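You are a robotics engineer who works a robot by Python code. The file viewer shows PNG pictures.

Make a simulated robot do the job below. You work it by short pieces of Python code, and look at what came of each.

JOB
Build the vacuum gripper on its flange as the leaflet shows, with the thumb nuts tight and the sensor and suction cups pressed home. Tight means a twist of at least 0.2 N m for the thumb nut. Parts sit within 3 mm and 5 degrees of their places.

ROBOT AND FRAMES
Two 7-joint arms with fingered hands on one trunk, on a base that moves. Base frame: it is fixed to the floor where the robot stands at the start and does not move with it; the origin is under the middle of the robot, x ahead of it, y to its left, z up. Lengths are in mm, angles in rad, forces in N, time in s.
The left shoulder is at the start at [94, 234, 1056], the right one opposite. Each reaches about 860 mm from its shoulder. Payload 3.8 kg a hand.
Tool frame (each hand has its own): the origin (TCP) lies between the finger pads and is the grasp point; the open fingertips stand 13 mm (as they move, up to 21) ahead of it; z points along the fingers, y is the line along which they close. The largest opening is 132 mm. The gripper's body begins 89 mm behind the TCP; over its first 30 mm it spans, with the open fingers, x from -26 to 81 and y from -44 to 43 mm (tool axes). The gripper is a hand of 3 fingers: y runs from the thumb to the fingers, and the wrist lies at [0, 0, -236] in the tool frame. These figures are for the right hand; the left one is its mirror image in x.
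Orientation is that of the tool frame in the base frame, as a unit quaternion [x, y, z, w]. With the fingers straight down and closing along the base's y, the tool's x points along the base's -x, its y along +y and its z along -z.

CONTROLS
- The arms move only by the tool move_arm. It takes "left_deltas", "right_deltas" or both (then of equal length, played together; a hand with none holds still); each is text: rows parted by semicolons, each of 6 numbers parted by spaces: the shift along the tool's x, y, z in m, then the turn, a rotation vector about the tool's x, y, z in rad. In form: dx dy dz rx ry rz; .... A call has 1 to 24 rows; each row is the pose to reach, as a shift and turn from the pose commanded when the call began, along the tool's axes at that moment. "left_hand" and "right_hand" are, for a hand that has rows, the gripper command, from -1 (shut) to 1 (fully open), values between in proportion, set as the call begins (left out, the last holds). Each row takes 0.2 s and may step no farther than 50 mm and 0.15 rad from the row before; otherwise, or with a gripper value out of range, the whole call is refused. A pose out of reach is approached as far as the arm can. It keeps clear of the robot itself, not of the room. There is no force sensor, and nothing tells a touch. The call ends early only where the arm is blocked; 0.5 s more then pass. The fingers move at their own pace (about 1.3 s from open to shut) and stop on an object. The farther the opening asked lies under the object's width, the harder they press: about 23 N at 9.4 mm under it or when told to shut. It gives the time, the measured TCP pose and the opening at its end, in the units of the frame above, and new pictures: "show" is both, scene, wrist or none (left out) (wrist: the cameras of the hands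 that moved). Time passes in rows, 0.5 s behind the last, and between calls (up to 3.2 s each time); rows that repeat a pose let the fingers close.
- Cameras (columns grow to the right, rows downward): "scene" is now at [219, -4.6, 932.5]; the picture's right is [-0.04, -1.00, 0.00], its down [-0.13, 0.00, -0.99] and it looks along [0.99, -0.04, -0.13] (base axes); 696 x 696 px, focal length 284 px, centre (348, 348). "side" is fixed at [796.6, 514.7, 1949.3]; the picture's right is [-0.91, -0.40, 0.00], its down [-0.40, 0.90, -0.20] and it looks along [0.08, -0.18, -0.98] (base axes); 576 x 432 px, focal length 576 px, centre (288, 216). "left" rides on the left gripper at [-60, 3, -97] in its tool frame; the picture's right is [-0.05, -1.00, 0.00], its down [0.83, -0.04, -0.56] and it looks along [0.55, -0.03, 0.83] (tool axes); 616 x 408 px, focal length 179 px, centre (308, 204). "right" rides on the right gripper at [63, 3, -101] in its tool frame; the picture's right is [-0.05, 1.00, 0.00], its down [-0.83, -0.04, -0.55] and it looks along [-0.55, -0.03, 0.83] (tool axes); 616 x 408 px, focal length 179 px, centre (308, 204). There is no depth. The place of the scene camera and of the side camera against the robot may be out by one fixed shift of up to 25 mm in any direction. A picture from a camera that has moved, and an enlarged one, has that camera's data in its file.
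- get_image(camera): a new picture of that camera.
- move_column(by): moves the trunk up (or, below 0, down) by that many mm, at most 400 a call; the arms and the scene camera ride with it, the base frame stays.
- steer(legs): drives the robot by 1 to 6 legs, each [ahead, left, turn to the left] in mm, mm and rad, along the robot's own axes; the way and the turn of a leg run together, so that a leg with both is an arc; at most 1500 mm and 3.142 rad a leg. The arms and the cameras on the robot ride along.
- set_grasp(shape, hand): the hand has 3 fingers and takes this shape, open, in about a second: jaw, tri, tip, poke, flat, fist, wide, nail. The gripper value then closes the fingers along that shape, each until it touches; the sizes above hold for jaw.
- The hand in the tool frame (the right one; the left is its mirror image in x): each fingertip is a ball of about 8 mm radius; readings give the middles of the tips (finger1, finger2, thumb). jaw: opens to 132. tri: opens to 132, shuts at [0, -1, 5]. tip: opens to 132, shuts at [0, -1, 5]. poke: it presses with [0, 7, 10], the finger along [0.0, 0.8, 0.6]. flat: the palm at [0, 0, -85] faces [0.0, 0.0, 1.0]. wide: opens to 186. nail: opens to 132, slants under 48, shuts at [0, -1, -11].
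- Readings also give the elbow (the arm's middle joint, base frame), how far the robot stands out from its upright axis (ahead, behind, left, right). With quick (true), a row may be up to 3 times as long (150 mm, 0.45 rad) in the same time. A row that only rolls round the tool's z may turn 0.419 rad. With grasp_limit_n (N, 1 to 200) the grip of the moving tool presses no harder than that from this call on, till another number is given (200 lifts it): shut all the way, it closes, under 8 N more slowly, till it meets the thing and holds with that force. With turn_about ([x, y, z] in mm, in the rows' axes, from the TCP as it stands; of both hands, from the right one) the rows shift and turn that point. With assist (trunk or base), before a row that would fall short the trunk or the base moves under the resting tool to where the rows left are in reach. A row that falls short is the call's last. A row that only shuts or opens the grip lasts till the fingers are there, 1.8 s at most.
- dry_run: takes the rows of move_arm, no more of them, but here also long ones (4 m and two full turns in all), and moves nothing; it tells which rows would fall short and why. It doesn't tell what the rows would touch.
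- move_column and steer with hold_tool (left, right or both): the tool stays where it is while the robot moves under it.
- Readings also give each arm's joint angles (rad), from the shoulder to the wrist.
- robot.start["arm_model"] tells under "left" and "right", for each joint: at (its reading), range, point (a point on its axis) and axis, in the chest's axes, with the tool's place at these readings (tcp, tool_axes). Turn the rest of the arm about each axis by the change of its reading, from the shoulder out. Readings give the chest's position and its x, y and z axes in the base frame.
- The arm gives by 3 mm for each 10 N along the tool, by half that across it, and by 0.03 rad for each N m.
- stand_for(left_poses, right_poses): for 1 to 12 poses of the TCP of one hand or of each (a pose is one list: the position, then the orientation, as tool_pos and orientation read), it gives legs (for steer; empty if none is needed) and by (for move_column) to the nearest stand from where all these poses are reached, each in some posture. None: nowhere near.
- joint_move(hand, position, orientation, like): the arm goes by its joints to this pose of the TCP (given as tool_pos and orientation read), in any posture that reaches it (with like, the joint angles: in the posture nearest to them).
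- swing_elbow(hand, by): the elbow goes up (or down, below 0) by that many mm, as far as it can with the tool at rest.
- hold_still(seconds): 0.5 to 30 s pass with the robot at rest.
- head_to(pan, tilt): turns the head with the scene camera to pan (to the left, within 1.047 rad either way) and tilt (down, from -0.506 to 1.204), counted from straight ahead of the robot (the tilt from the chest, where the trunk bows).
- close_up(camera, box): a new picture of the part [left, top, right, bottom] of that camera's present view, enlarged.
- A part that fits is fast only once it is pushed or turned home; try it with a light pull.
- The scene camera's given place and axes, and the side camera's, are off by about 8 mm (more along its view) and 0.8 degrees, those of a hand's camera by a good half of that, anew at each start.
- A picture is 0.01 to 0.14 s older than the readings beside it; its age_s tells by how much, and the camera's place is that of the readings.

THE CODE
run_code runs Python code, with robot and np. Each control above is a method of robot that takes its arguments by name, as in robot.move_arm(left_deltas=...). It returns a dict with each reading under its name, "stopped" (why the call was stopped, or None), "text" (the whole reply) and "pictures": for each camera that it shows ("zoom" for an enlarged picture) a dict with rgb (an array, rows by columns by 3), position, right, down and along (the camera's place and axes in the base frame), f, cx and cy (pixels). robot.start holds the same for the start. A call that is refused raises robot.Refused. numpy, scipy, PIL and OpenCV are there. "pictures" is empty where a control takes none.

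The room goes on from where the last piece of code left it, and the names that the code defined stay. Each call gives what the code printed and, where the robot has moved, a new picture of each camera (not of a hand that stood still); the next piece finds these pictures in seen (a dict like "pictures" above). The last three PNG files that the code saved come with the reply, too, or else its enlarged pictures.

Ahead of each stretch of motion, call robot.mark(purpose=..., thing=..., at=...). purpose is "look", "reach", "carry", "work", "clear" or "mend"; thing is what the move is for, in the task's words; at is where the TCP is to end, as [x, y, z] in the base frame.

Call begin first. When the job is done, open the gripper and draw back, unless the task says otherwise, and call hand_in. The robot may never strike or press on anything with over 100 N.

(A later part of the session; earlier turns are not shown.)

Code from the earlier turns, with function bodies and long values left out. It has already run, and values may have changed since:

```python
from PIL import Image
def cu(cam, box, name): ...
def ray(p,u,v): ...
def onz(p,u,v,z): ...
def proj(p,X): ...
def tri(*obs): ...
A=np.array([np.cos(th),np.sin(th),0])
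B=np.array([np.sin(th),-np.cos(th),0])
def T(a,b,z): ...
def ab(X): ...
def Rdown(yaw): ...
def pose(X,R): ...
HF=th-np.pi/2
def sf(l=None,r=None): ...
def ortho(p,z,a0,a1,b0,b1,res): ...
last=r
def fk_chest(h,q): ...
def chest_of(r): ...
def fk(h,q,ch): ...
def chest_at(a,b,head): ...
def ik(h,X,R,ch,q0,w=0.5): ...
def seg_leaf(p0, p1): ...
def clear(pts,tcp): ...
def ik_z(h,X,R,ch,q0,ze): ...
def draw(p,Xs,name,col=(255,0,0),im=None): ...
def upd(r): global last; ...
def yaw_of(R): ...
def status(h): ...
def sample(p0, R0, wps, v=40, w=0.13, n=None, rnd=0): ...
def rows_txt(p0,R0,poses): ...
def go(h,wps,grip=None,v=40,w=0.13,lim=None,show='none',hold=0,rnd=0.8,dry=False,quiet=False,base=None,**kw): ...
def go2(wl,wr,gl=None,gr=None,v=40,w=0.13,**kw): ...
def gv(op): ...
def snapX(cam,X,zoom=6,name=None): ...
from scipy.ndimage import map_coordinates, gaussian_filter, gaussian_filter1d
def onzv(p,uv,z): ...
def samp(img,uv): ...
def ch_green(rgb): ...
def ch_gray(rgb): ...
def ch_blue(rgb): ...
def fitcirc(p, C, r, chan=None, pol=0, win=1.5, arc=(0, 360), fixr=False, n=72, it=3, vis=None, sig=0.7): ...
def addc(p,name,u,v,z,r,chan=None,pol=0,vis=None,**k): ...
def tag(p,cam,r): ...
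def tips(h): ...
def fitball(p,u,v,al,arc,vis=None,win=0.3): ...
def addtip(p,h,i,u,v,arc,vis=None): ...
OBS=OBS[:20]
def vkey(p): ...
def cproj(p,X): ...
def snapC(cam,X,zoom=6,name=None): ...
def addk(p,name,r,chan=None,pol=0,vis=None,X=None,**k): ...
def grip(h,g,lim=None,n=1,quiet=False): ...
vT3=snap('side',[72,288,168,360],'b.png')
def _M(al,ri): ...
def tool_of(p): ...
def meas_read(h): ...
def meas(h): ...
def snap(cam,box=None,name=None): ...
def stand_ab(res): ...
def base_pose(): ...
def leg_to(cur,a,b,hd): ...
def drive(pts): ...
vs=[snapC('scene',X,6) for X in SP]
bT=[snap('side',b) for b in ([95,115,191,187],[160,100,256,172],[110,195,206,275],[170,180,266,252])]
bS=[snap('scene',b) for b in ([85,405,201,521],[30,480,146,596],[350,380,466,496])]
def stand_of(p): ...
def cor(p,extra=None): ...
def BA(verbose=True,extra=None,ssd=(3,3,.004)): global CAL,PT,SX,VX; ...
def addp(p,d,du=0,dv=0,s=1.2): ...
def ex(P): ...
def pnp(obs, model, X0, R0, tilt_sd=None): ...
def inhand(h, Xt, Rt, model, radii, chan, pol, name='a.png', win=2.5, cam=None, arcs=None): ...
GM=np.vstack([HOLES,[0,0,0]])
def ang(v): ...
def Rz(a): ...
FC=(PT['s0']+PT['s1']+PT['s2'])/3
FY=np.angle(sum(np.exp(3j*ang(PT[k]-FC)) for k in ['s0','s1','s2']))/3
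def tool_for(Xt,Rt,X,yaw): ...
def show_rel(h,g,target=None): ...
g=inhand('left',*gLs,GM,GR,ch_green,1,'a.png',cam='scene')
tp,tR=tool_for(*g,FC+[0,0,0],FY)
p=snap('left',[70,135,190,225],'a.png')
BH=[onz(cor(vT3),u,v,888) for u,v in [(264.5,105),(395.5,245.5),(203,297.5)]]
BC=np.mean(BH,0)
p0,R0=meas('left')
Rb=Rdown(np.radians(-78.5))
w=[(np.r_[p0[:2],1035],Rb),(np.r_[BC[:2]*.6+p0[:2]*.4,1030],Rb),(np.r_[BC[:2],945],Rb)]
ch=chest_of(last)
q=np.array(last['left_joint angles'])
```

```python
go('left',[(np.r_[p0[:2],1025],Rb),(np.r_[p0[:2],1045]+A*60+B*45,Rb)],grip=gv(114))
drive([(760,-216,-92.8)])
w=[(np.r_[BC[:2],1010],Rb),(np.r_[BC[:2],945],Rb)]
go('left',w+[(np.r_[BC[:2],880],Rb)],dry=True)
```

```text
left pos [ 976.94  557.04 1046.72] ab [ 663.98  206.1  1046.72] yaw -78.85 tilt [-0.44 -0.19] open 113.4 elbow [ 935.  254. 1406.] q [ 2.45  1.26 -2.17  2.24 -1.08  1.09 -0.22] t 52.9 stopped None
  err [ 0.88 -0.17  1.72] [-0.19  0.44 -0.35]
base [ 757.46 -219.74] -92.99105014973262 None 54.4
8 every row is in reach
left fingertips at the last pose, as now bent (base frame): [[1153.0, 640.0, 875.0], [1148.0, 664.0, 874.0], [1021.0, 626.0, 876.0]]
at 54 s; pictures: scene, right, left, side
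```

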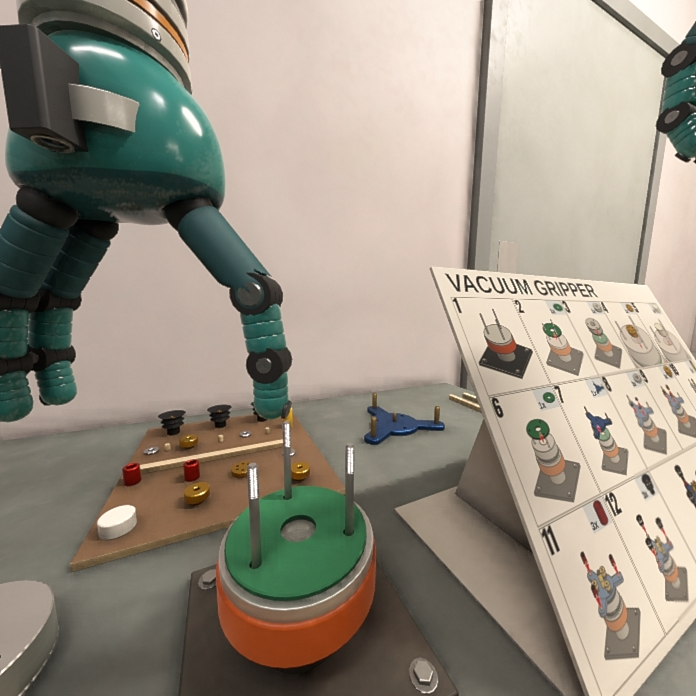

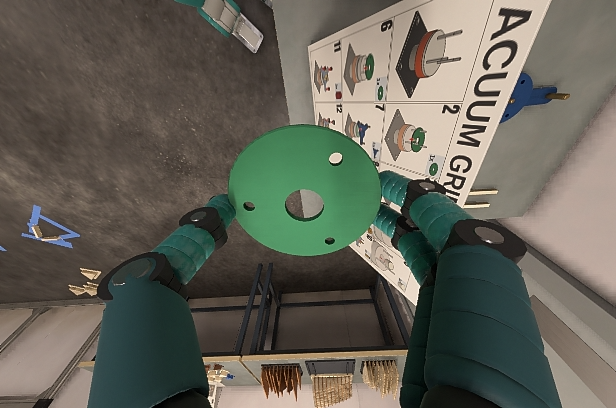

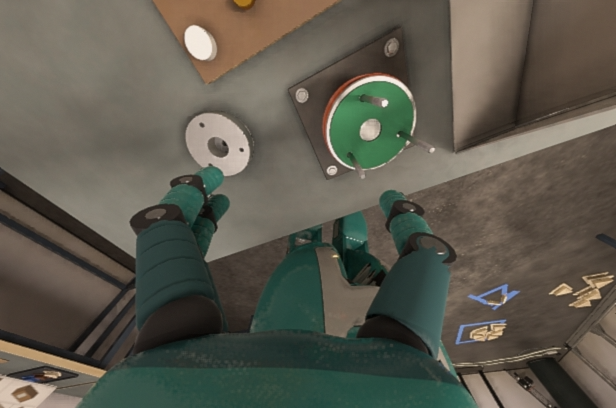

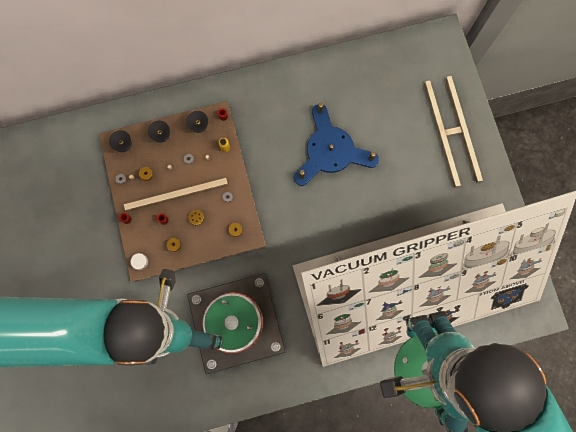

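```python
def addauto(cam,items,name,zoom=6,add=True):
    vis=[];out={}
    for k,X,r,kw in items:
        p=snapC(cam,X,zoom);q=cor(p);v=p['rgb'].copy()
        C,rr,e=fitcirc(q,X,r,vis=v,**kw)
        if C is None: print(k,'fail');continue
        u0,v0=proj(q,X).astype(int);H,W=v.shape[:2];u0=np.clip(u0,150,W-150);v0=np.clip(v0,150,H-150)
        vis.append(v[v0-150:v0+150,u0-150:u0+150]);print(cam,k,'d(ab)',(ab(C)-ab(X))[:2],'r %.2f e %.2f'%(rr,e));out[k]=C
        if add: OBS.append((p,k,*proj(q,C)))
    Image.fromarray(np.hstack(vis)).save(name);return out
addauto('left',[(k,PT[k],2.0,dict(win=1.0,fixr=True)) for k in ['s0','s1','s2']]+[('b%d'%i,BH[i],3.5,dict(win=2.5)) for i in range(2)],'a.png')
addauto('scene',[(k,PT[k],2.0,dict(win=1.0,fixr=True)) for k in ['s0','s1','s2']],'b.png')
```

```text
left s0 d(ab) [ 0.82 -0.45] r 2.00 e 0.27
left s1 d(ab) [ 1.14 -1.26] r 2.00 e 0.03
left s2 d(ab) [ 0.36 -0.91] r 2.00 e 0.15
left b0 d(ab) [ 1.08 -1.23] r 3.53 e 0.03
left b1 d(ab) [ 1.03 -1.17] r 3.51 e 0.03
scene s0 d(ab) [-0.17 -0.04] r 2.00 e 0.05
scene s1 d(ab) [-0.17  0.03] r 2.00 e 0.03
scene s2 d(ab) [-0.22  0.08] r 2.00 e 0.02
at 54 s; pictures: a.png, b.png
```

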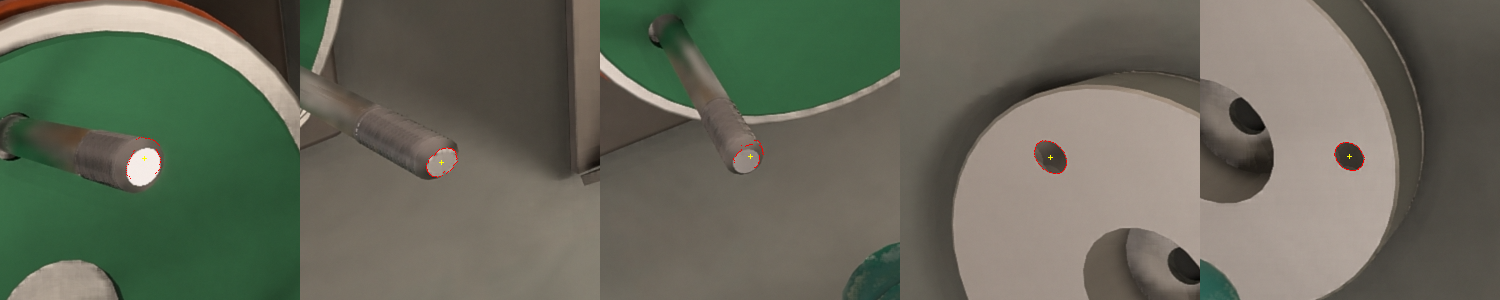

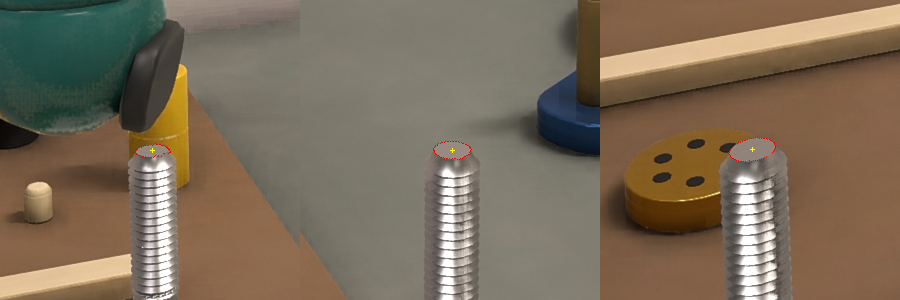

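```python
OBS=[o for i,o in enumerate(OBS) if not(i>=len(OBS)-8 and o[0]['cam']=='left' and o[1] in('s0','s2'))]
d=A*1.1-B*1.2
addauto('left',[(k,PT[k]+d,2.0,dict(win=0.6,fixr=True)) for k in ['s0','s2']],'a.png')
BA(['s0','s1','s2','b0','b1','b2'],ex)
BC=(PT['b0']+PT['b1']+PT['b2'])/3
go('left',[(np.r_[BC[:2],1010],Rb),(np.r_[BC[:2],935],Rb)])
addauto('left',[(k,PT[k],3.5,dict(win=2.0)) for k in ['b0','b1','b2']],'b.png')
print(fitcirc(cor(snapC('left',BC,3)),BC,46,win=3)[:2],fitcirc(cor(snapC('left',BC,6)),BC,16,win=2)[:2])
```

```text
left s0 d(ab) [ 0.03 -0.18] r 2.00 e 0.03
left s2 d(ab) [-0.   -0.19] r 2.00 e 0.03
cost 28.50301464371482 n 157
scene [-4.85  0.91  2.92] [-0.6  -0.28 -0.41] sd [0.87 5.54 1.  ]
side [-0.52  6.07 -1.82] [-0.34 -0.35  0.18] sd [2.6  2.96 5.66]
left [  4.09  -0.46 -15.37] [ 0.12 -0.3  -0.56] sd [0.51 0.51 0.52]
right [ 1.71 -6.15  7.33] [ 0.02 -0.01  0.1 ] sd [0.55 0.62 0.69]
shift [ 6.72  1.53 -6.16] stands {0: [-0.44, -0.04, -0.07], 1: [0.0, 0.0, 0.0]}
b0 [802.94 244.64 886.89] [0.92 0.82 1.45]
b1 [773.25 193.51 886.7 ] [0.74 0.83 1.41]
b2 [832.17 193.32 887.05] [0.92 0.94 1.45]
s0 [ 601.86  193.4  1003.26] [0.49 0.46 0.49]
s1 [ 572.33  142.48 1003.23] [0.48 0.49 0.5 ]
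s2 [ 631.21  142.33 1003.25] [0.48 0.46 0.51]
big [('left', 'p3', 1.0), ('right', 'p1', 1.0), ('scene', 'g2o', 1.0), ('left', 'tip', 1.4), ('scene', 'tip', 1.3), ('side', 'tip', 1.0)]
max view adj [0.38 0.23 0.07 0.06 0.1  0.07]
left pos [1087.53  640.42  934.66] ab [802.43 209.69 934.66] yaw -78.34 tilt [-0.2  -0.18] open 113.4 elbow [1067.  221. 1306.] q [ 2.05  1.68 -2.17  2.41 -1.56  1.09 -0.31] t 56.4 stopped None
  err [-0.77  0.4  -0.34] [-0.18  0.2   0.16]
left b0 d(ab) [-0.91 -0.58] r 3.58 e 0.02
left b1 d(ab) [-1.17 -0.69] r 3.55 e 0.02
left b2 d(ab) [-0.87 -0.67] r 3.54 e 0.02
(array([1087.14,  639.91,  886.88]), np.float64(45.493721153791405)) (array([1087.14,  639.9 ,  886.88]), np.float64(15.470453444789905))
at 56 s; pictures: scene, left, side, a.png, b.png
```

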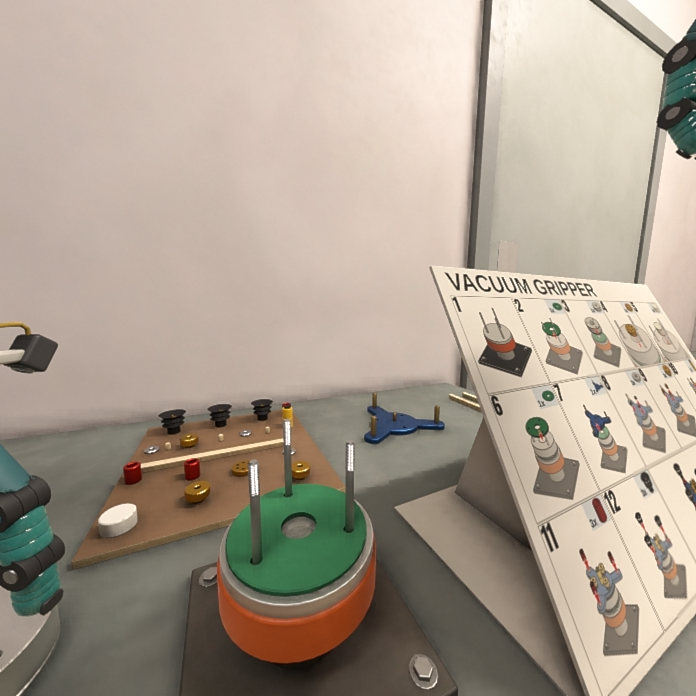

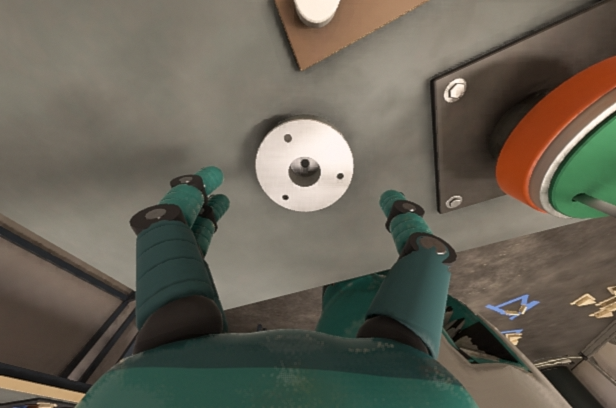

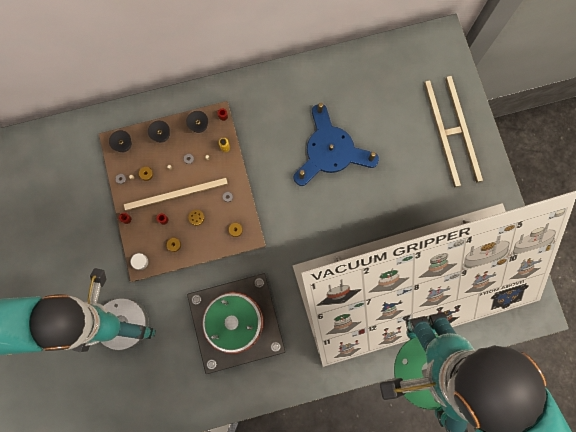

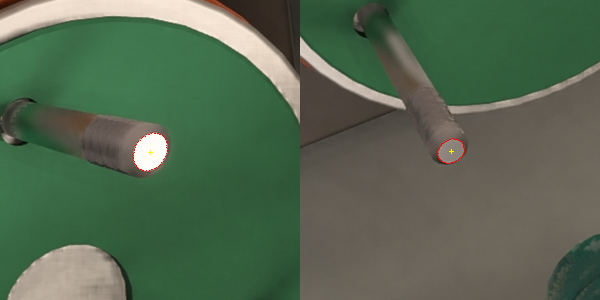

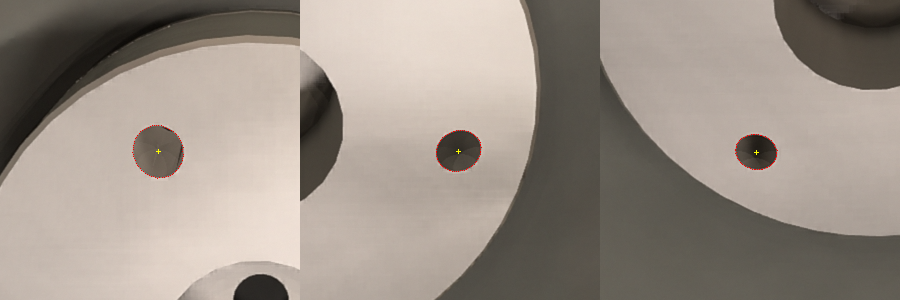

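```python
BC=np.array([1087.14,639.9,887.3])
X=BC+Rb.apply([0,1.7,0]);X[2]=879.5
go('left',[(X,Rb)],v=22)
grip('left',-1,25)
Rg=meas('left')[1].inv()*Rz(FY)
bL_=inhand('left',np.array([0,-1.7,-7.8]),Rg,GM,[3.5,3.5,3.5,15.5],None,0,'a.png')
```

```text
left pos [1089.49  639.92  877.  ] ab [803.66 211.3  877.  ] yaw -78.60 tilt [0.1  0.31] open 113.4 elbow [1041.  245. 1288.] q [ 1.84  1.58 -2.15  2.36 -1.72  0.97 -0.23] t 57.6 stopped None
  err [ 0.68 -0.31 -2.5 ] [ 0.31 -0.09 -0.1 ]
left pos [1089.1   639.76  877.45] ab [803.25 211.19 877.45] yaw -78.56 tilt [0.13 0.28] open 80.1 elbow [1041.  245. 1288.] q [ 1.84  1.58 -2.15  2.36 -1.72  0.97 -0.23] t 59.5 stopped None
  tips [[-12.1, 46.8, 4.9], [12.1, 47.3, 4.1], [0.0, -54.6, 4.2]]
in tool [ 0.86 -2.55 -9.65] tilt deg(base) [-0.01 -0.03] yaw -51.22716146460596 res 0.00 [(3.57, 0.02), (3.55, 0.02), (3.55, 0.02), (15.39, 0.03)]
at 59 s; pictures: scene, left, side
```

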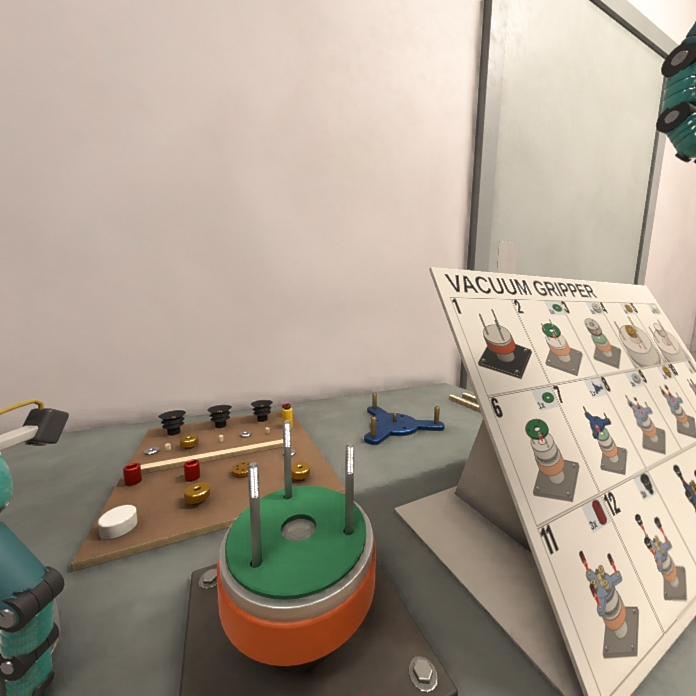

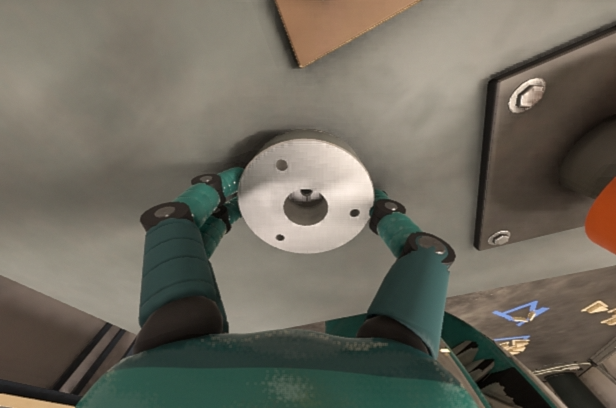

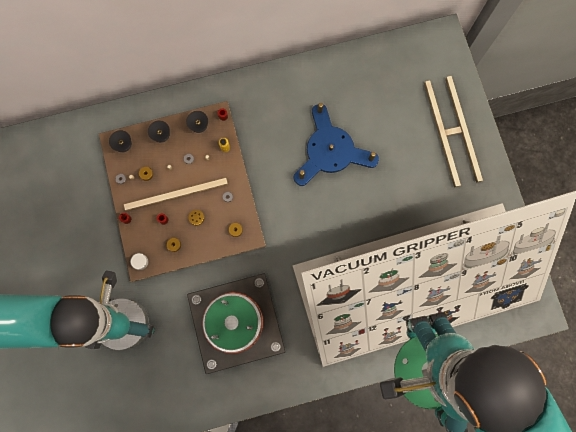

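```python
FC=(PT['s0']+PT['s1']+PT['s2'])/3
FY=np.angle(sum(np.exp(3j*ang(PT[k]-FC)) for k in ['s0','s1','s2']))/3
robot.mark(purpose="carry",thing="grey body",at=[FC[0],FC[1],960])
tp,tR=tool_for(*bL_,FC+[0,0,39],FY);p0,R0=meas('left')
go('left',[(p0+[0,0,120],R0),(p0*.7+tp*.3+[0,0,130],tR),(tp+[0,0,14],tR),(tp,tR)],v=32)
BR=[3.5,3.5,3.5,15.4]
b1=inhand('left',*bL_,GM,BR,None,0,'a.png');show_rel('left',b1)
b2=inhand('left',*b1,GM,BR,None,0,'a.png',cam='scene');show_rel('left',b2)
p=snapC('scene',FC+[0,0,10],2.5,'b.png')
```

```text
left pos [ 903.3   558.04 1034.22] ab [ 606.97  159.48 1034.22] yaw -78.59 tilt [0.22 0.26] open 79.3 elbow [ 879.  235. 1367.] q [ 2.18  1.08 -1.83  2.04 -1.14  1.22 -0.1 ] t 62.6 stopped None
  err [1.41 3.46 1.61] [ 0.01 -0.1   0.11]
in tool [ 0.82 -2.43 -9.26] tilt deg(base) [-0.03  0.16] yaw -51.40736191678825 res 0.01 [(3.56, 0.01), (3.52, 0.02), (3.53, 0.02), (15.36, 0.03)]
 part-FC ab [ 3.32 -1.75 40.22] dyaw -0.03 tilt [-0.03  0.16]
in tool [ 0.45 -3.   -9.53] tilt deg(base) [0.02 0.14] yaw -51.50984916834929 res 0.00 [(3.54, 0.06), (3.56, 0.02), (3.55, 0.04), (15.43, 0.06)]
 part-FC ab [ 2.65 -1.68 40.49] dyaw -0.14 tilt [0.02 0.14]
at 63 s; pictures: scene, left, side, b.png
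```

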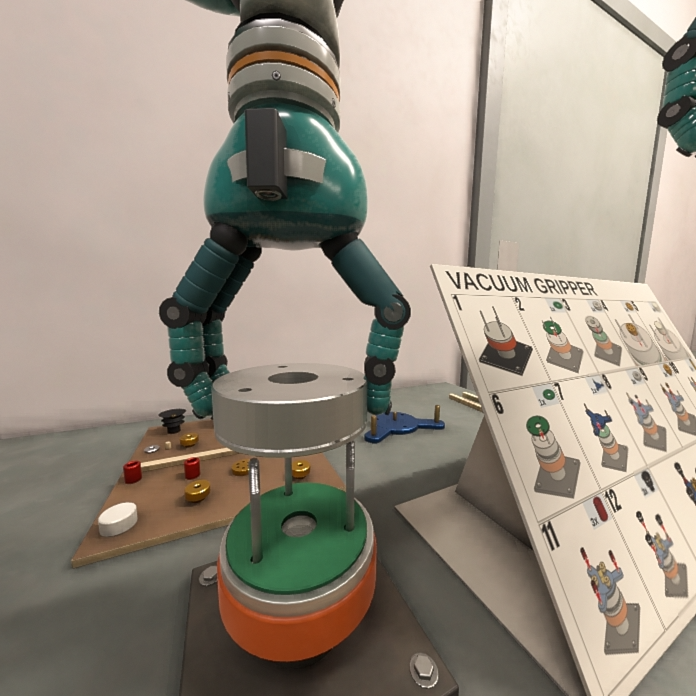

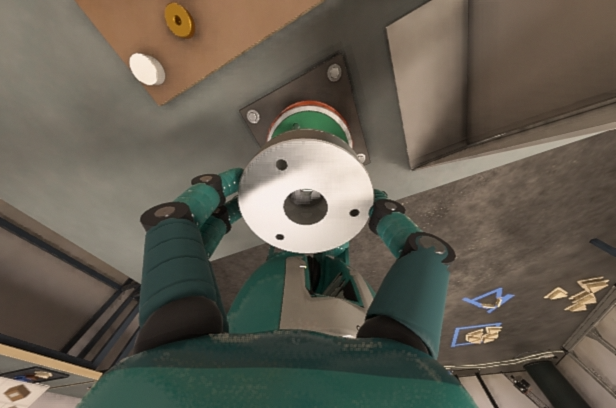

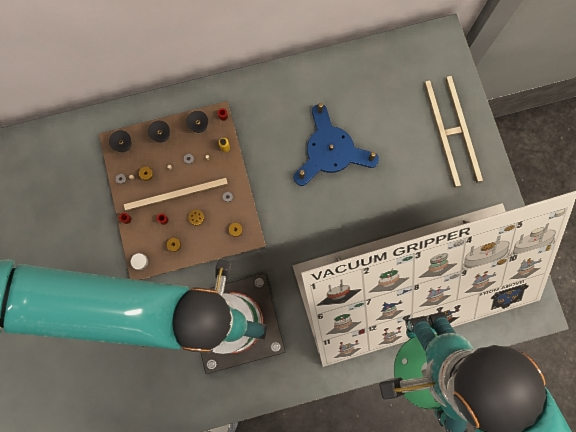

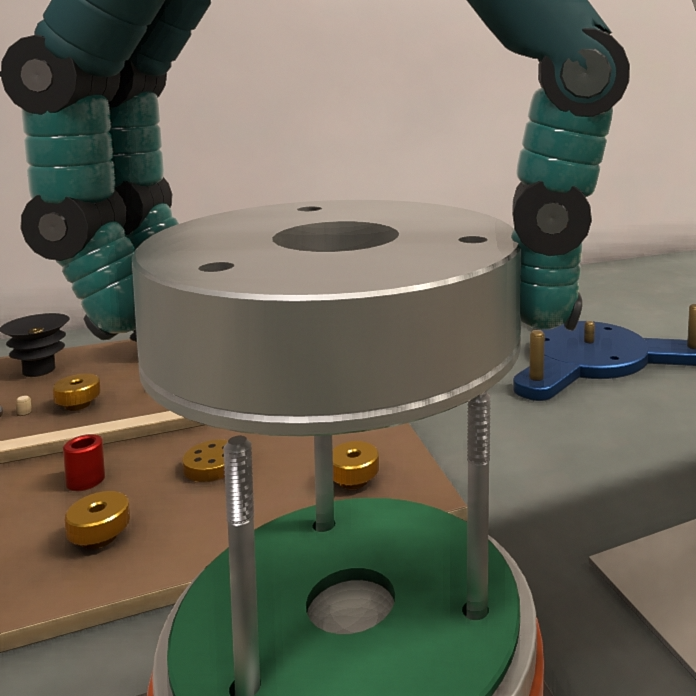

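```python
tp,tR=tool_for(*b2,FC+[0,0,31.5],FY)
go('left',[(tp,tR)],v=6,rnd=0)
b2=inhand('left',*b2,GM,BR,None,0,'a.png',cam='scene');show_rel('left',b2)
```

```text
left pos [ 901.43  553.38 1026.39] ab [ 602.6   161.96 1026.39] yaw -78.59 tilt [0.18 0.23] open 79.3 elbow [ 875.  241. 1360.] q [ 2.16  1.07 -1.84  2.03 -1.16  1.2  -0.1 ] t 63.2 stopped None
  err [-0.84 -1.73  1.16] [-0.18  0.06 -0.13]
in tool [ 1.16 -2.17 -8.99] tilt deg(base) [0.03 0.15] yaw -51.50098376759384 res 0.01 [(3.55, 0.05), (3.55, 0.02), (3.55, 0.03), (15.41, 0.05)]
 part-FC ab [-0.64  0.55 32.12] dyaw -0.13 tilt [0.03 0.15]
at 63 s; pictures: scene, left, side
```

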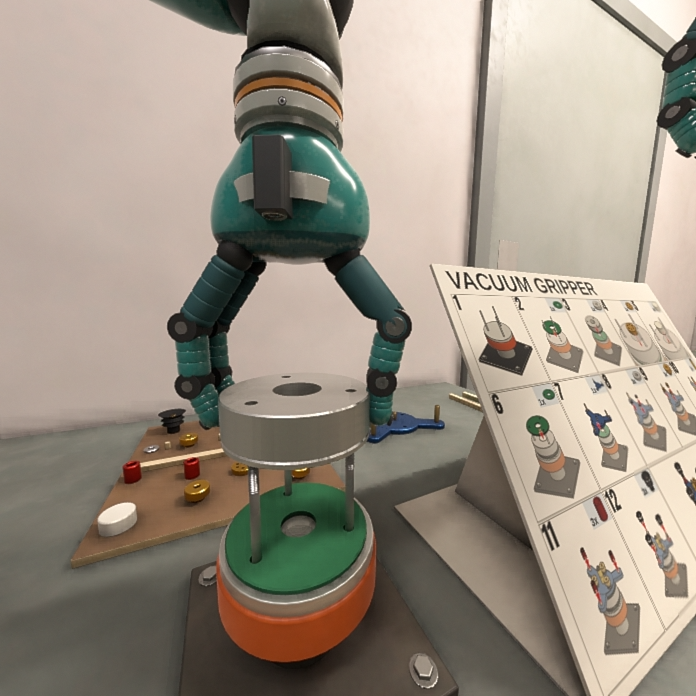

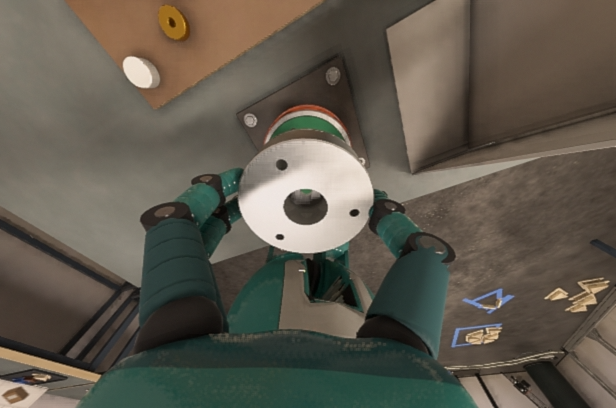

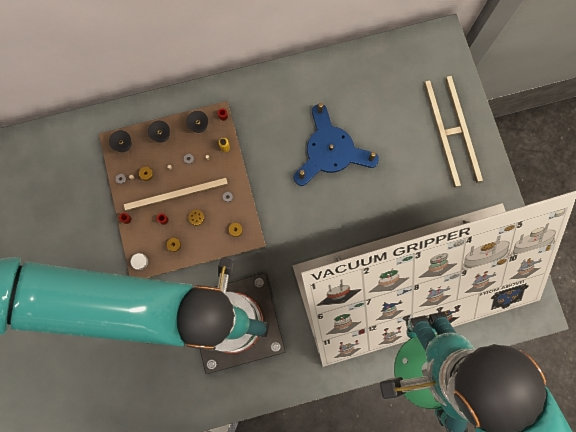

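```python
tp,tR=tool_for(*b2,FC+[0,0,18],FY)
go('left',[(tp+[0,0,11],tR),(tp,tR)],v=5,rnd=0)
b3=inhand('left',*b2,GM,BR,None,0,'a.png',cam='scene');show_rel('left',b3)
```

```text
left pos [ 901.8   554.29 1011.64] ab [ 603.46  161.48 1011.64] yaw -78.64 tilt [0.19 0.29] open 79.3 elbow [ 871.  239. 1353.] q [ 2.13  1.06 -1.85  2.03 -1.19  1.18 -0.09] t 64.3 stopped None
  err [ 0.2   0.05 -0.62] [-0.09  0.02 -0.17]
in tool [ 0.55 -2.81 -9.49] tilt deg(base) [0.03 0.05] yaw -51.533491325964654 res 0.00 [(3.53, 0.04), (3.56, 0.02), (3.54, 0.02), (15.38, 0.03)]
 part-FC ab [-0.64  0.32 17.87] dyaw -0.16 tilt [0.03 0.05]
at 64 s; pictures: scene, left, side
```

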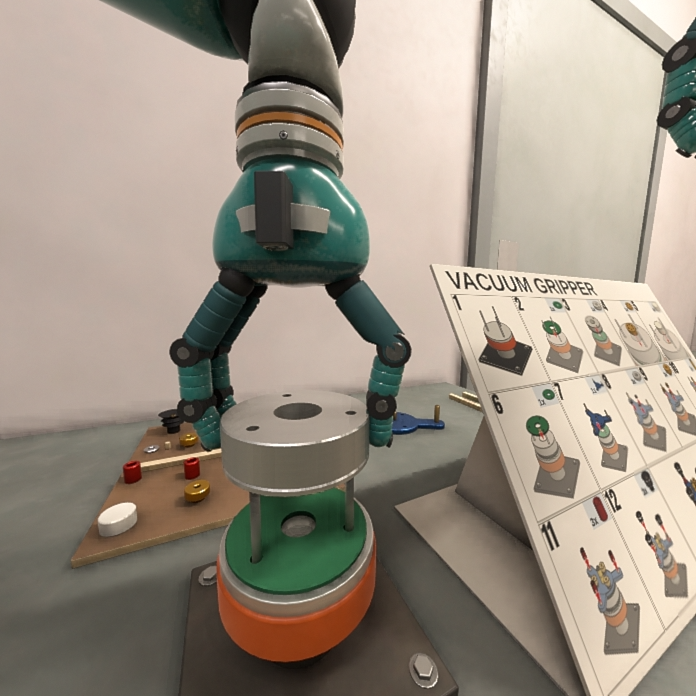

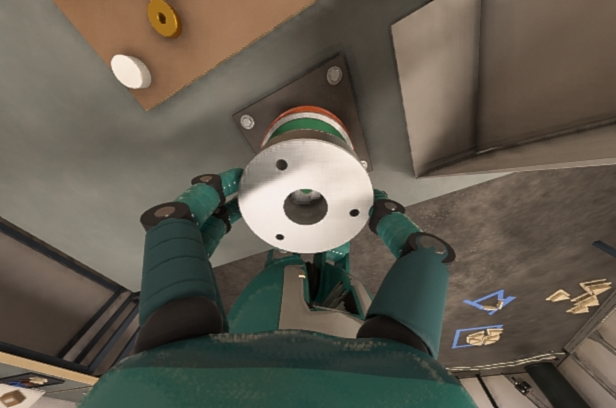

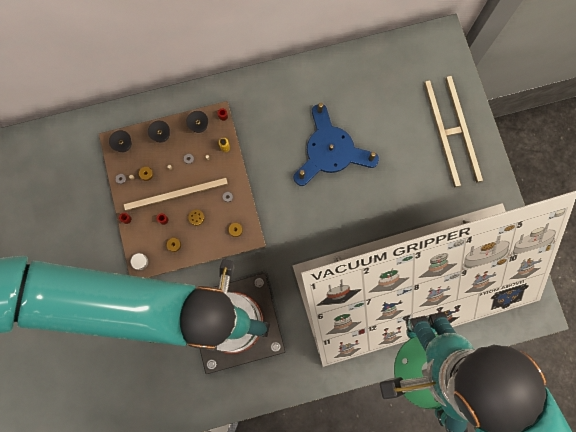

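```python
tp,tR=tool_for(*b3,FC+[0,0,-33],FY)
go('left',[(tp,tR)],v=11,rnd=0)
b3=inhand('left',*b3,GM,BR,None,0,'a.png',cam='scene');show_rel('left',b3)
p=snapC('scene',FC+[0,0,-45],2.5,'b.png')
```

```text
left pos [901.   554.6  959.79] ab [603.03 160.74 959.79] yaw -78.71 tilt [0.09 0.1 ] open 79.3 elbow [ 852.  248. 1334.] q [ 2.05  1.01 -1.9   2.05 -1.3   1.08 -0.03] t 66.0 stopped None
  err [-1.1  -0.36 -0.99] [-0.23  0.14 -0.24]
in tool [  1.31  -1.3  -10.13] tilt deg(base) [-0.01 -0.02] yaw -51.59691381702329 res 0.01 [(3.55, 0.02), (3.57, 0.02), (3.57, 0.02), (15.4, 0.03)]
 part-FC ab [  0.65  -0.42 -33.33] dyaw -0.22 tilt [-0.01 -0.02]
at 66 s; pictures: scene, left, side, b.png
```

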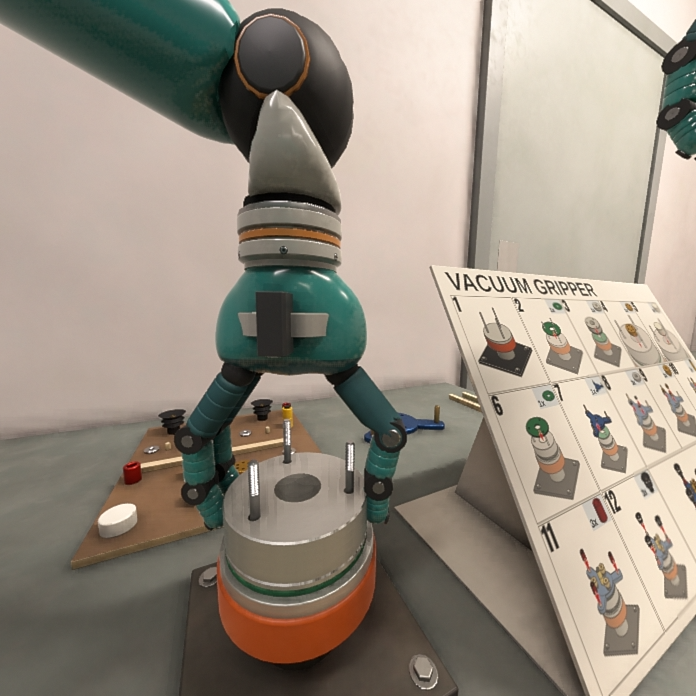

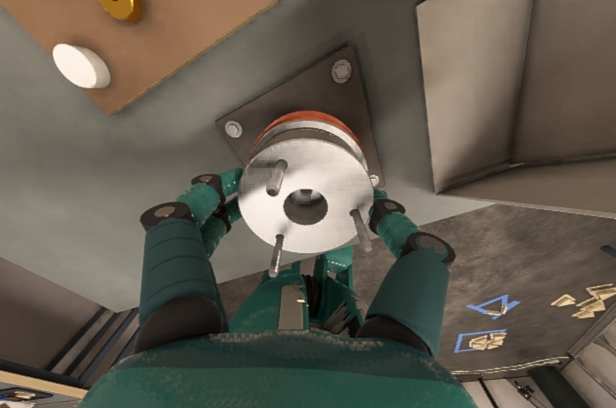

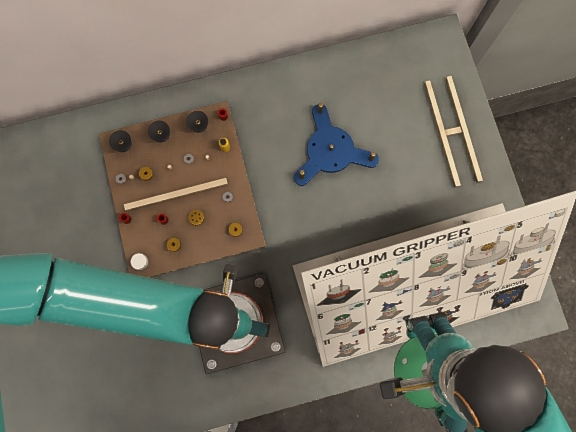

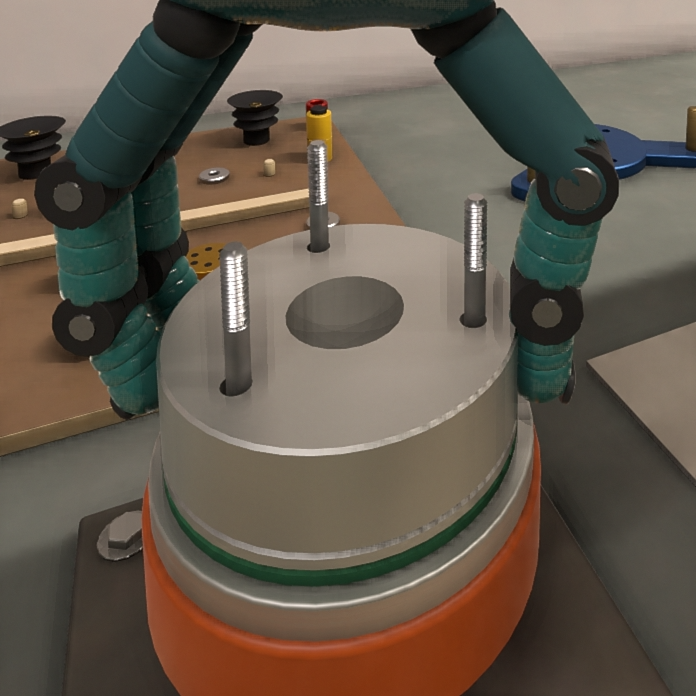

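```python
robot.mark(purpose="clear",thing="grey body",at=[FC[0],FC[1],1030])
grip('left',gv(104),quiet=True)
XB=PT['brass'].copy()
robot.mark(purpose="reach",thing="brass disc",at=[XB[0],XB[1],885])
p0,R0=meas('left');Rn=Rdown(HF)
go('left',[(np.r_[p0[:2],1035],R0),(T(612,260,1035),Rdown(np.radians(-62))),(np.r_[XB[:2],960],Rn)])
r=upd(robot.set_grasp(shape='nail',hand='left'));status('left');print(last['left_fingertips'])
```

```text
left pos [1049.87  405.27  959.85] ab [626.58 370.28 959.85] yaw -51.69 tilt [-0.18  0.16] open 103.2 elbow [ 889.  268. 1296.] q [ 1.88  1.1  -1.93  1.44 -1.15  1.2  -0.29] t 69.5 stopped None
  err [ 1.2  -1.12 -0.15] [ 0.16  0.18 -0.19]
left pos [1050.96  404.76  960.61] ab [627.11 371.36 960.61] yaw -51.66 tilt [-0.12  0.16] open 129.4 elbow [ 888.  266. 1292.] q [ 1.88  1.1  -1.93  1.44 -1.15  1.2  -0.29] t 70.4 stopped None
[[-12.2, 73.3, 5.1], [11.6, 73.0, 5.1], [0.2, -74.3, 4.0]]
at 70 s; pictures: scene, left, side
```

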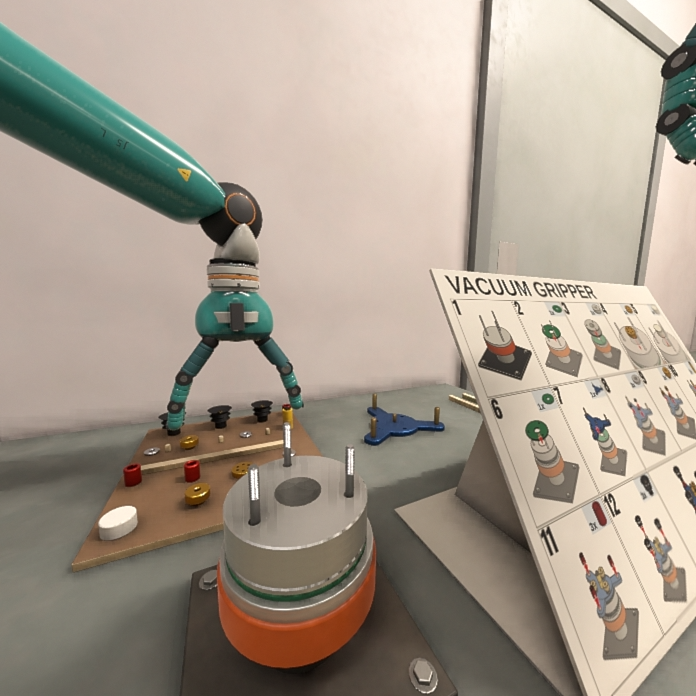

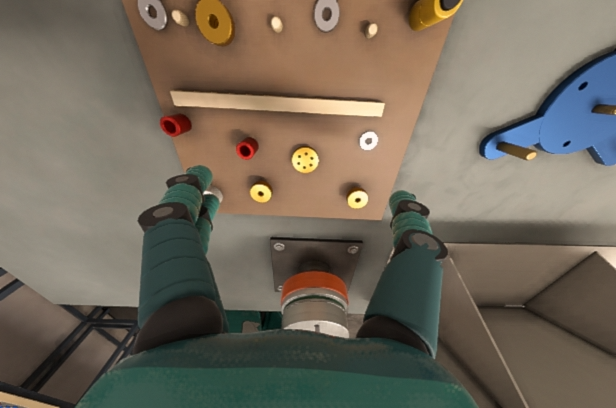

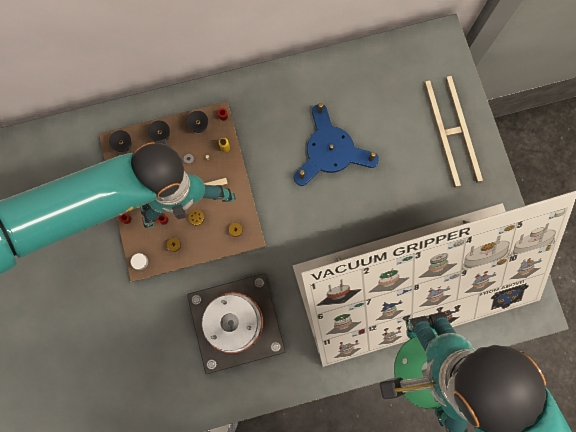

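```python
o=addauto('left',[('brass',PT['brass'],13.3,dict(win=1.5,arc=(180,360))),('n2',PT['n2'],11.5,dict(win=1.5,arc=(170,370))),('n3',PT['n3'],11.5,dict(win=1.5,arc=(170,370))),('w3',PT['w3'],9.5,dict(win=1.5,arc=(170,370))),('sp3',PT['sp3'],4.5,dict(win=1.2))],'a.png',add=False)
go('left',[(np.r_[XB[:2],915],Rn)],grip=gv(40),v=15,hold=1)
print(last['left_fingertips'])
p=snapC('scene',meas('left')[0],6,'b.png')
p=snap('left',[205,130,411,266],'c.png')
```

```text
left brass d(ab) [0.5  1.15] r 14.35 e 0.02
left n2 d(ab) [0.78 0.79] r 12.21 e 0.05
left n3 d(ab) [0.55 1.18] r 12.18 e 0.06
left w3 d(ab) [1.06 1.33] r 9.33 e 0.03
left sp3 d(ab) [0.48 1.35] r 5.61 e 0.11
left pos [1046.21  406.67  914.19] ab [624.58 366.91 914.19] yaw -51.61 tilt [-0.12  0.13] open 49.8 elbow [ 879.  272. 1277.] q [ 1.83  1.06 -1.97  1.44 -1.17  1.1  -0.27] t 72.1 stopped None
  err [-2.46  0.38 -0.71] [ 0.13  0.12 -0.11]
[[-12.1, 29.3, -10.0], [12.5, 28.8, -10.0], [0.5, -31.0, -9.8]]
at 72 s; pictures: scene, left, side, a.png, b.png, c.png
```

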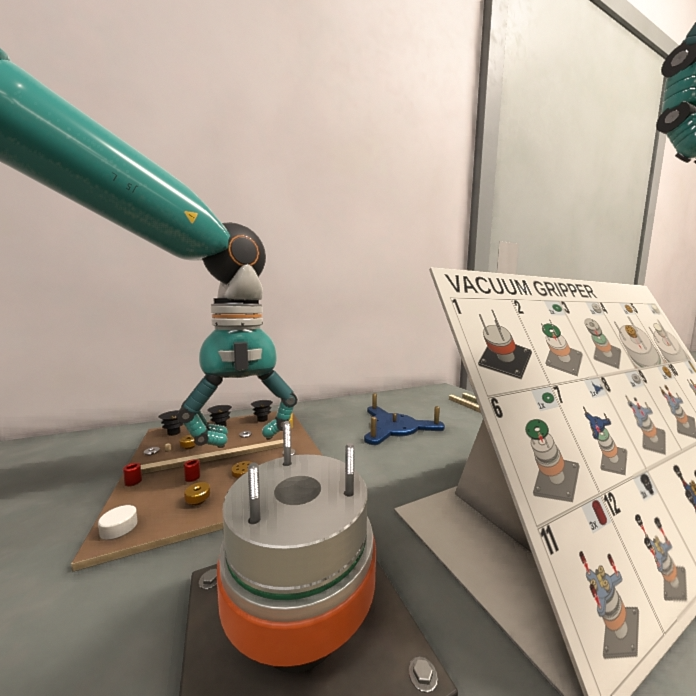

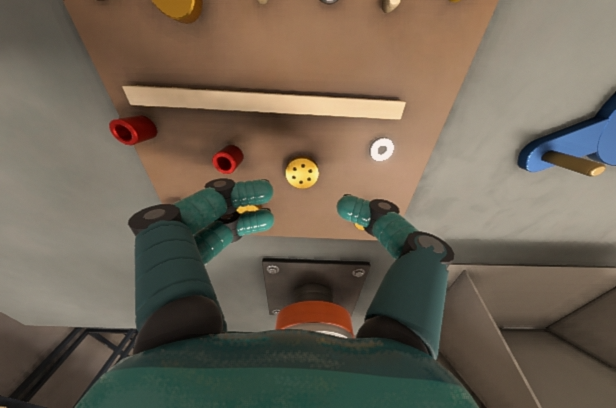

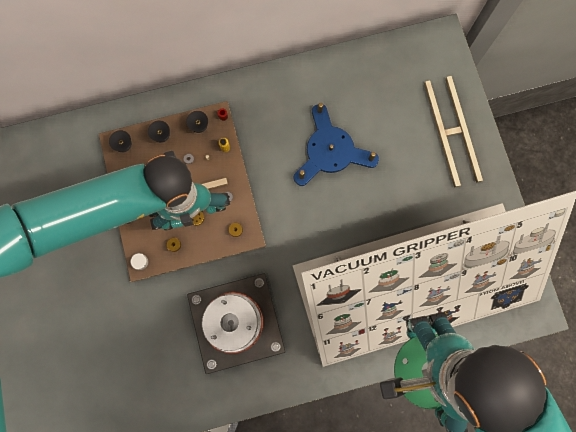

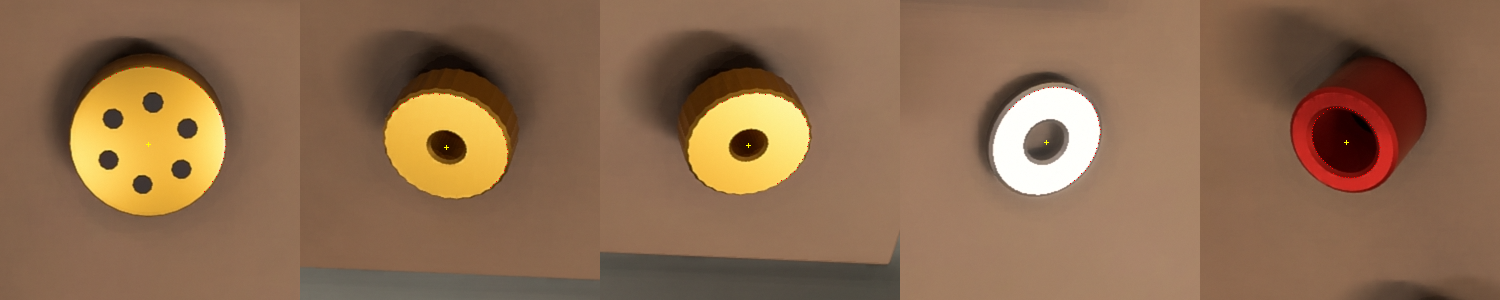

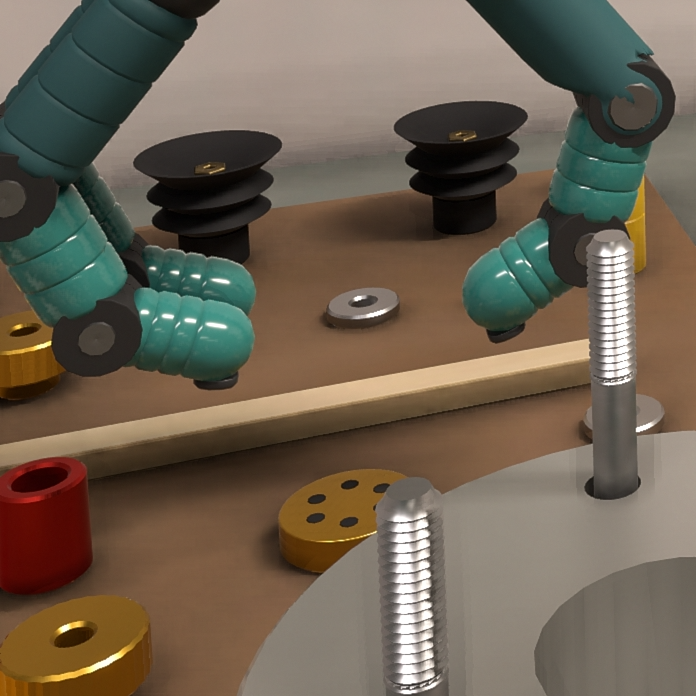

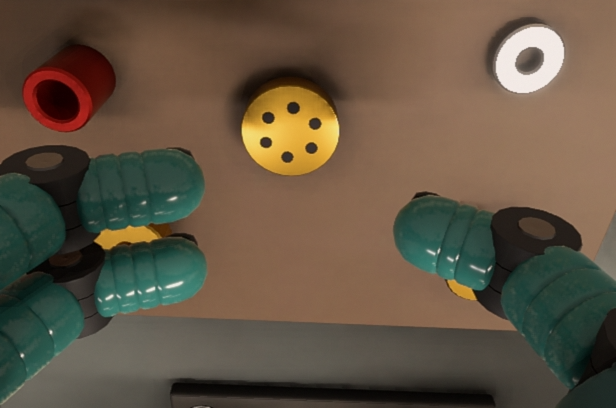

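```python
vNail=[p,snapC('scene',meas('left')[0],6)];nail_pose=meas('left')
def zfit(q,C,r,z0,arc,win=3,name=None):
    # height of a circle of known centre and radius, from its near edge
    ims=[gaussian_filter(q['rgb'][...,i].astype(float),0.7) for i in range(3)]
    a0=ang(q['position']-C);an=a0+np.radians(np.linspace(-arc,arc,25));zs=z0+np.linspace(-win,win,121)
    X=np.stack([C[0]+r*np.cos(an)[:,None]+0*zs,C[1]+r*np.sin(an)[:,None]+0*zs,0*an[:,None]+zs],-1);uv=proj(q,X)
    g=np.sqrt(sum(np.gradient(samp(im,uv),axis=1)**2 for im in ims)).mean(0)
    from scipy.signal import find_peaks
    pk=find_peaks(g,height=g.max()*.25)[0];return [(round(zs[i],2),round(g[i],2)) for i in pk]
q=cor(vs[0]);print('brass',zfit(q,PT['brass'],14.5,873,50,7),PT['brass'][2])
print('w2',zfit(q,PT['w2'],9.5,871,50,5),PT['w2'][2])
print('sensor',zfit(q,PT['sensor'],8,870,50,5))
q=cor(vs[2]);print('sp3',zfit(q,PT['sp3'],8.5,871,50,5))
print('n2',zfit(q,PT['n2'],12.5,877,50,10))
q=cor(bS[1]);print('filter',zfit(q,PT['filter'],14.5,877,50,10))
for k,r in [('filter',14),('brass',14.3),('sp3',8),('n2',12.3)]: print(k,fitcirc(cor(bT[2]),PT[k],r,win=1.5,arc=(-30,90))[1:],fitcirc(cor(bT[2]),PT[k],r,win=1.5)[1:])
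```

```text
brass [(np.float64(868.8), np.float64(11.08)), (np.float64(876.5), np.float64(34.12)), (np.float64(876.97), np.float64(23.78))] 877.0401118375206
w2 [(np.float64(871.83), np.float64(24.79)), (np.float64(873.08), np.float64(13.64))] 873.0032192946626
sensor [(np.float64(867.58), np.float64(1.9)), (np.float64(868.75), np.float64(4.71)), (np.float64(869.33), np.float64(5.43))]
sp3 [(np.float64(868.83), np.float64(6.14))]
n2 [(np.float64(875.17), np.float64(20.38)), (np.float64(883.83), np.float64(57.54)), (np.float64(885.17), np.float64(36.02))]
filter [(np.float64(869.0), np.float64(17.87)), (np.float64(869.83), np.float64(28.61)), (np.float64(870.5), np.float64(18.06)), (np.float64(882.83), np.float64(14.79)), (np.float64(883.33), np.float64(16.94))]
filter (np.float64(14.603372872933669), 0.02718997382120225) (np.float64(14.750822409634594), 0.04093329753692121)
brass (np.float64(14.68213156765461), 0.04355885660777048) (np.float64(14.668507316258884), 0.054498319006516915)
sp3 (np.float64(8.894170731959818), 0.05186075226003162) (np.float64(8.691066894489634), 0.12398811826963119)
n2 (np.float64(13.195366490277193), 0.11209305099089484) (np.float64(12.201789276079252), 0.10147875754574187)
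at 72 s; pictures: 419_zoom.png
```

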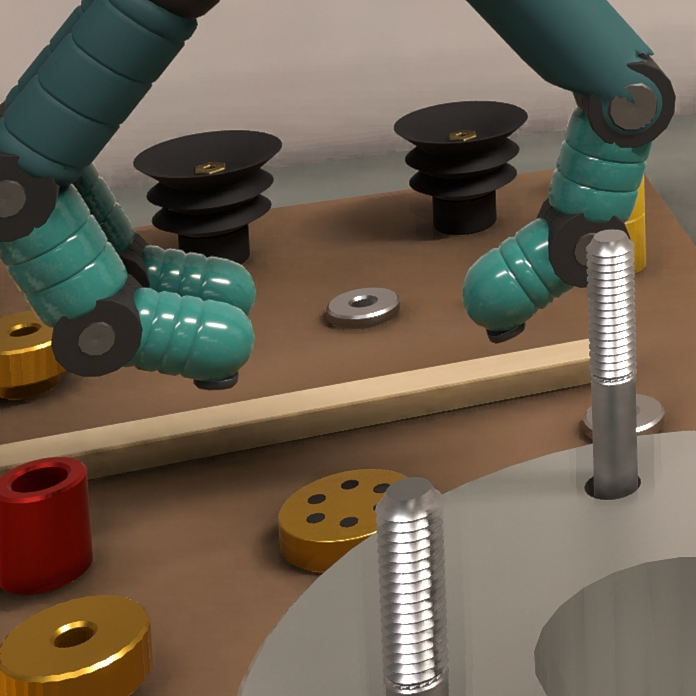

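```python
ZB=869.0
XB=PT['brass']+A*0.5+B*0.8
Rn=Rdown(HF+np.radians(30))
go('left',[(np.r_[XB[:2],926],Rn)],quiet=True)
r=upd(robot.set_grasp(shape='jaw',hand='left'))
go('left',[(np.r_[XB[:2],926],Rn)],grip=gv(44),quiet=True)
print(last['left_opening'],last['left_fingertips'])
o=addauto('left',[('brass',PT['brass'],14.35,dict(win=2,arc=(180,360)))],'a.png',add=False)
```

```text
103.6 [[-11.8, 55.0, 5.4], [12.7, 55.5, 4.9], [0.2, -58.7, 3.8]]
left brass d(ab) [-0.39 -0.32] r 14.41 e 0.02
at 76 s; pictures: scene, left, side, a.png
```

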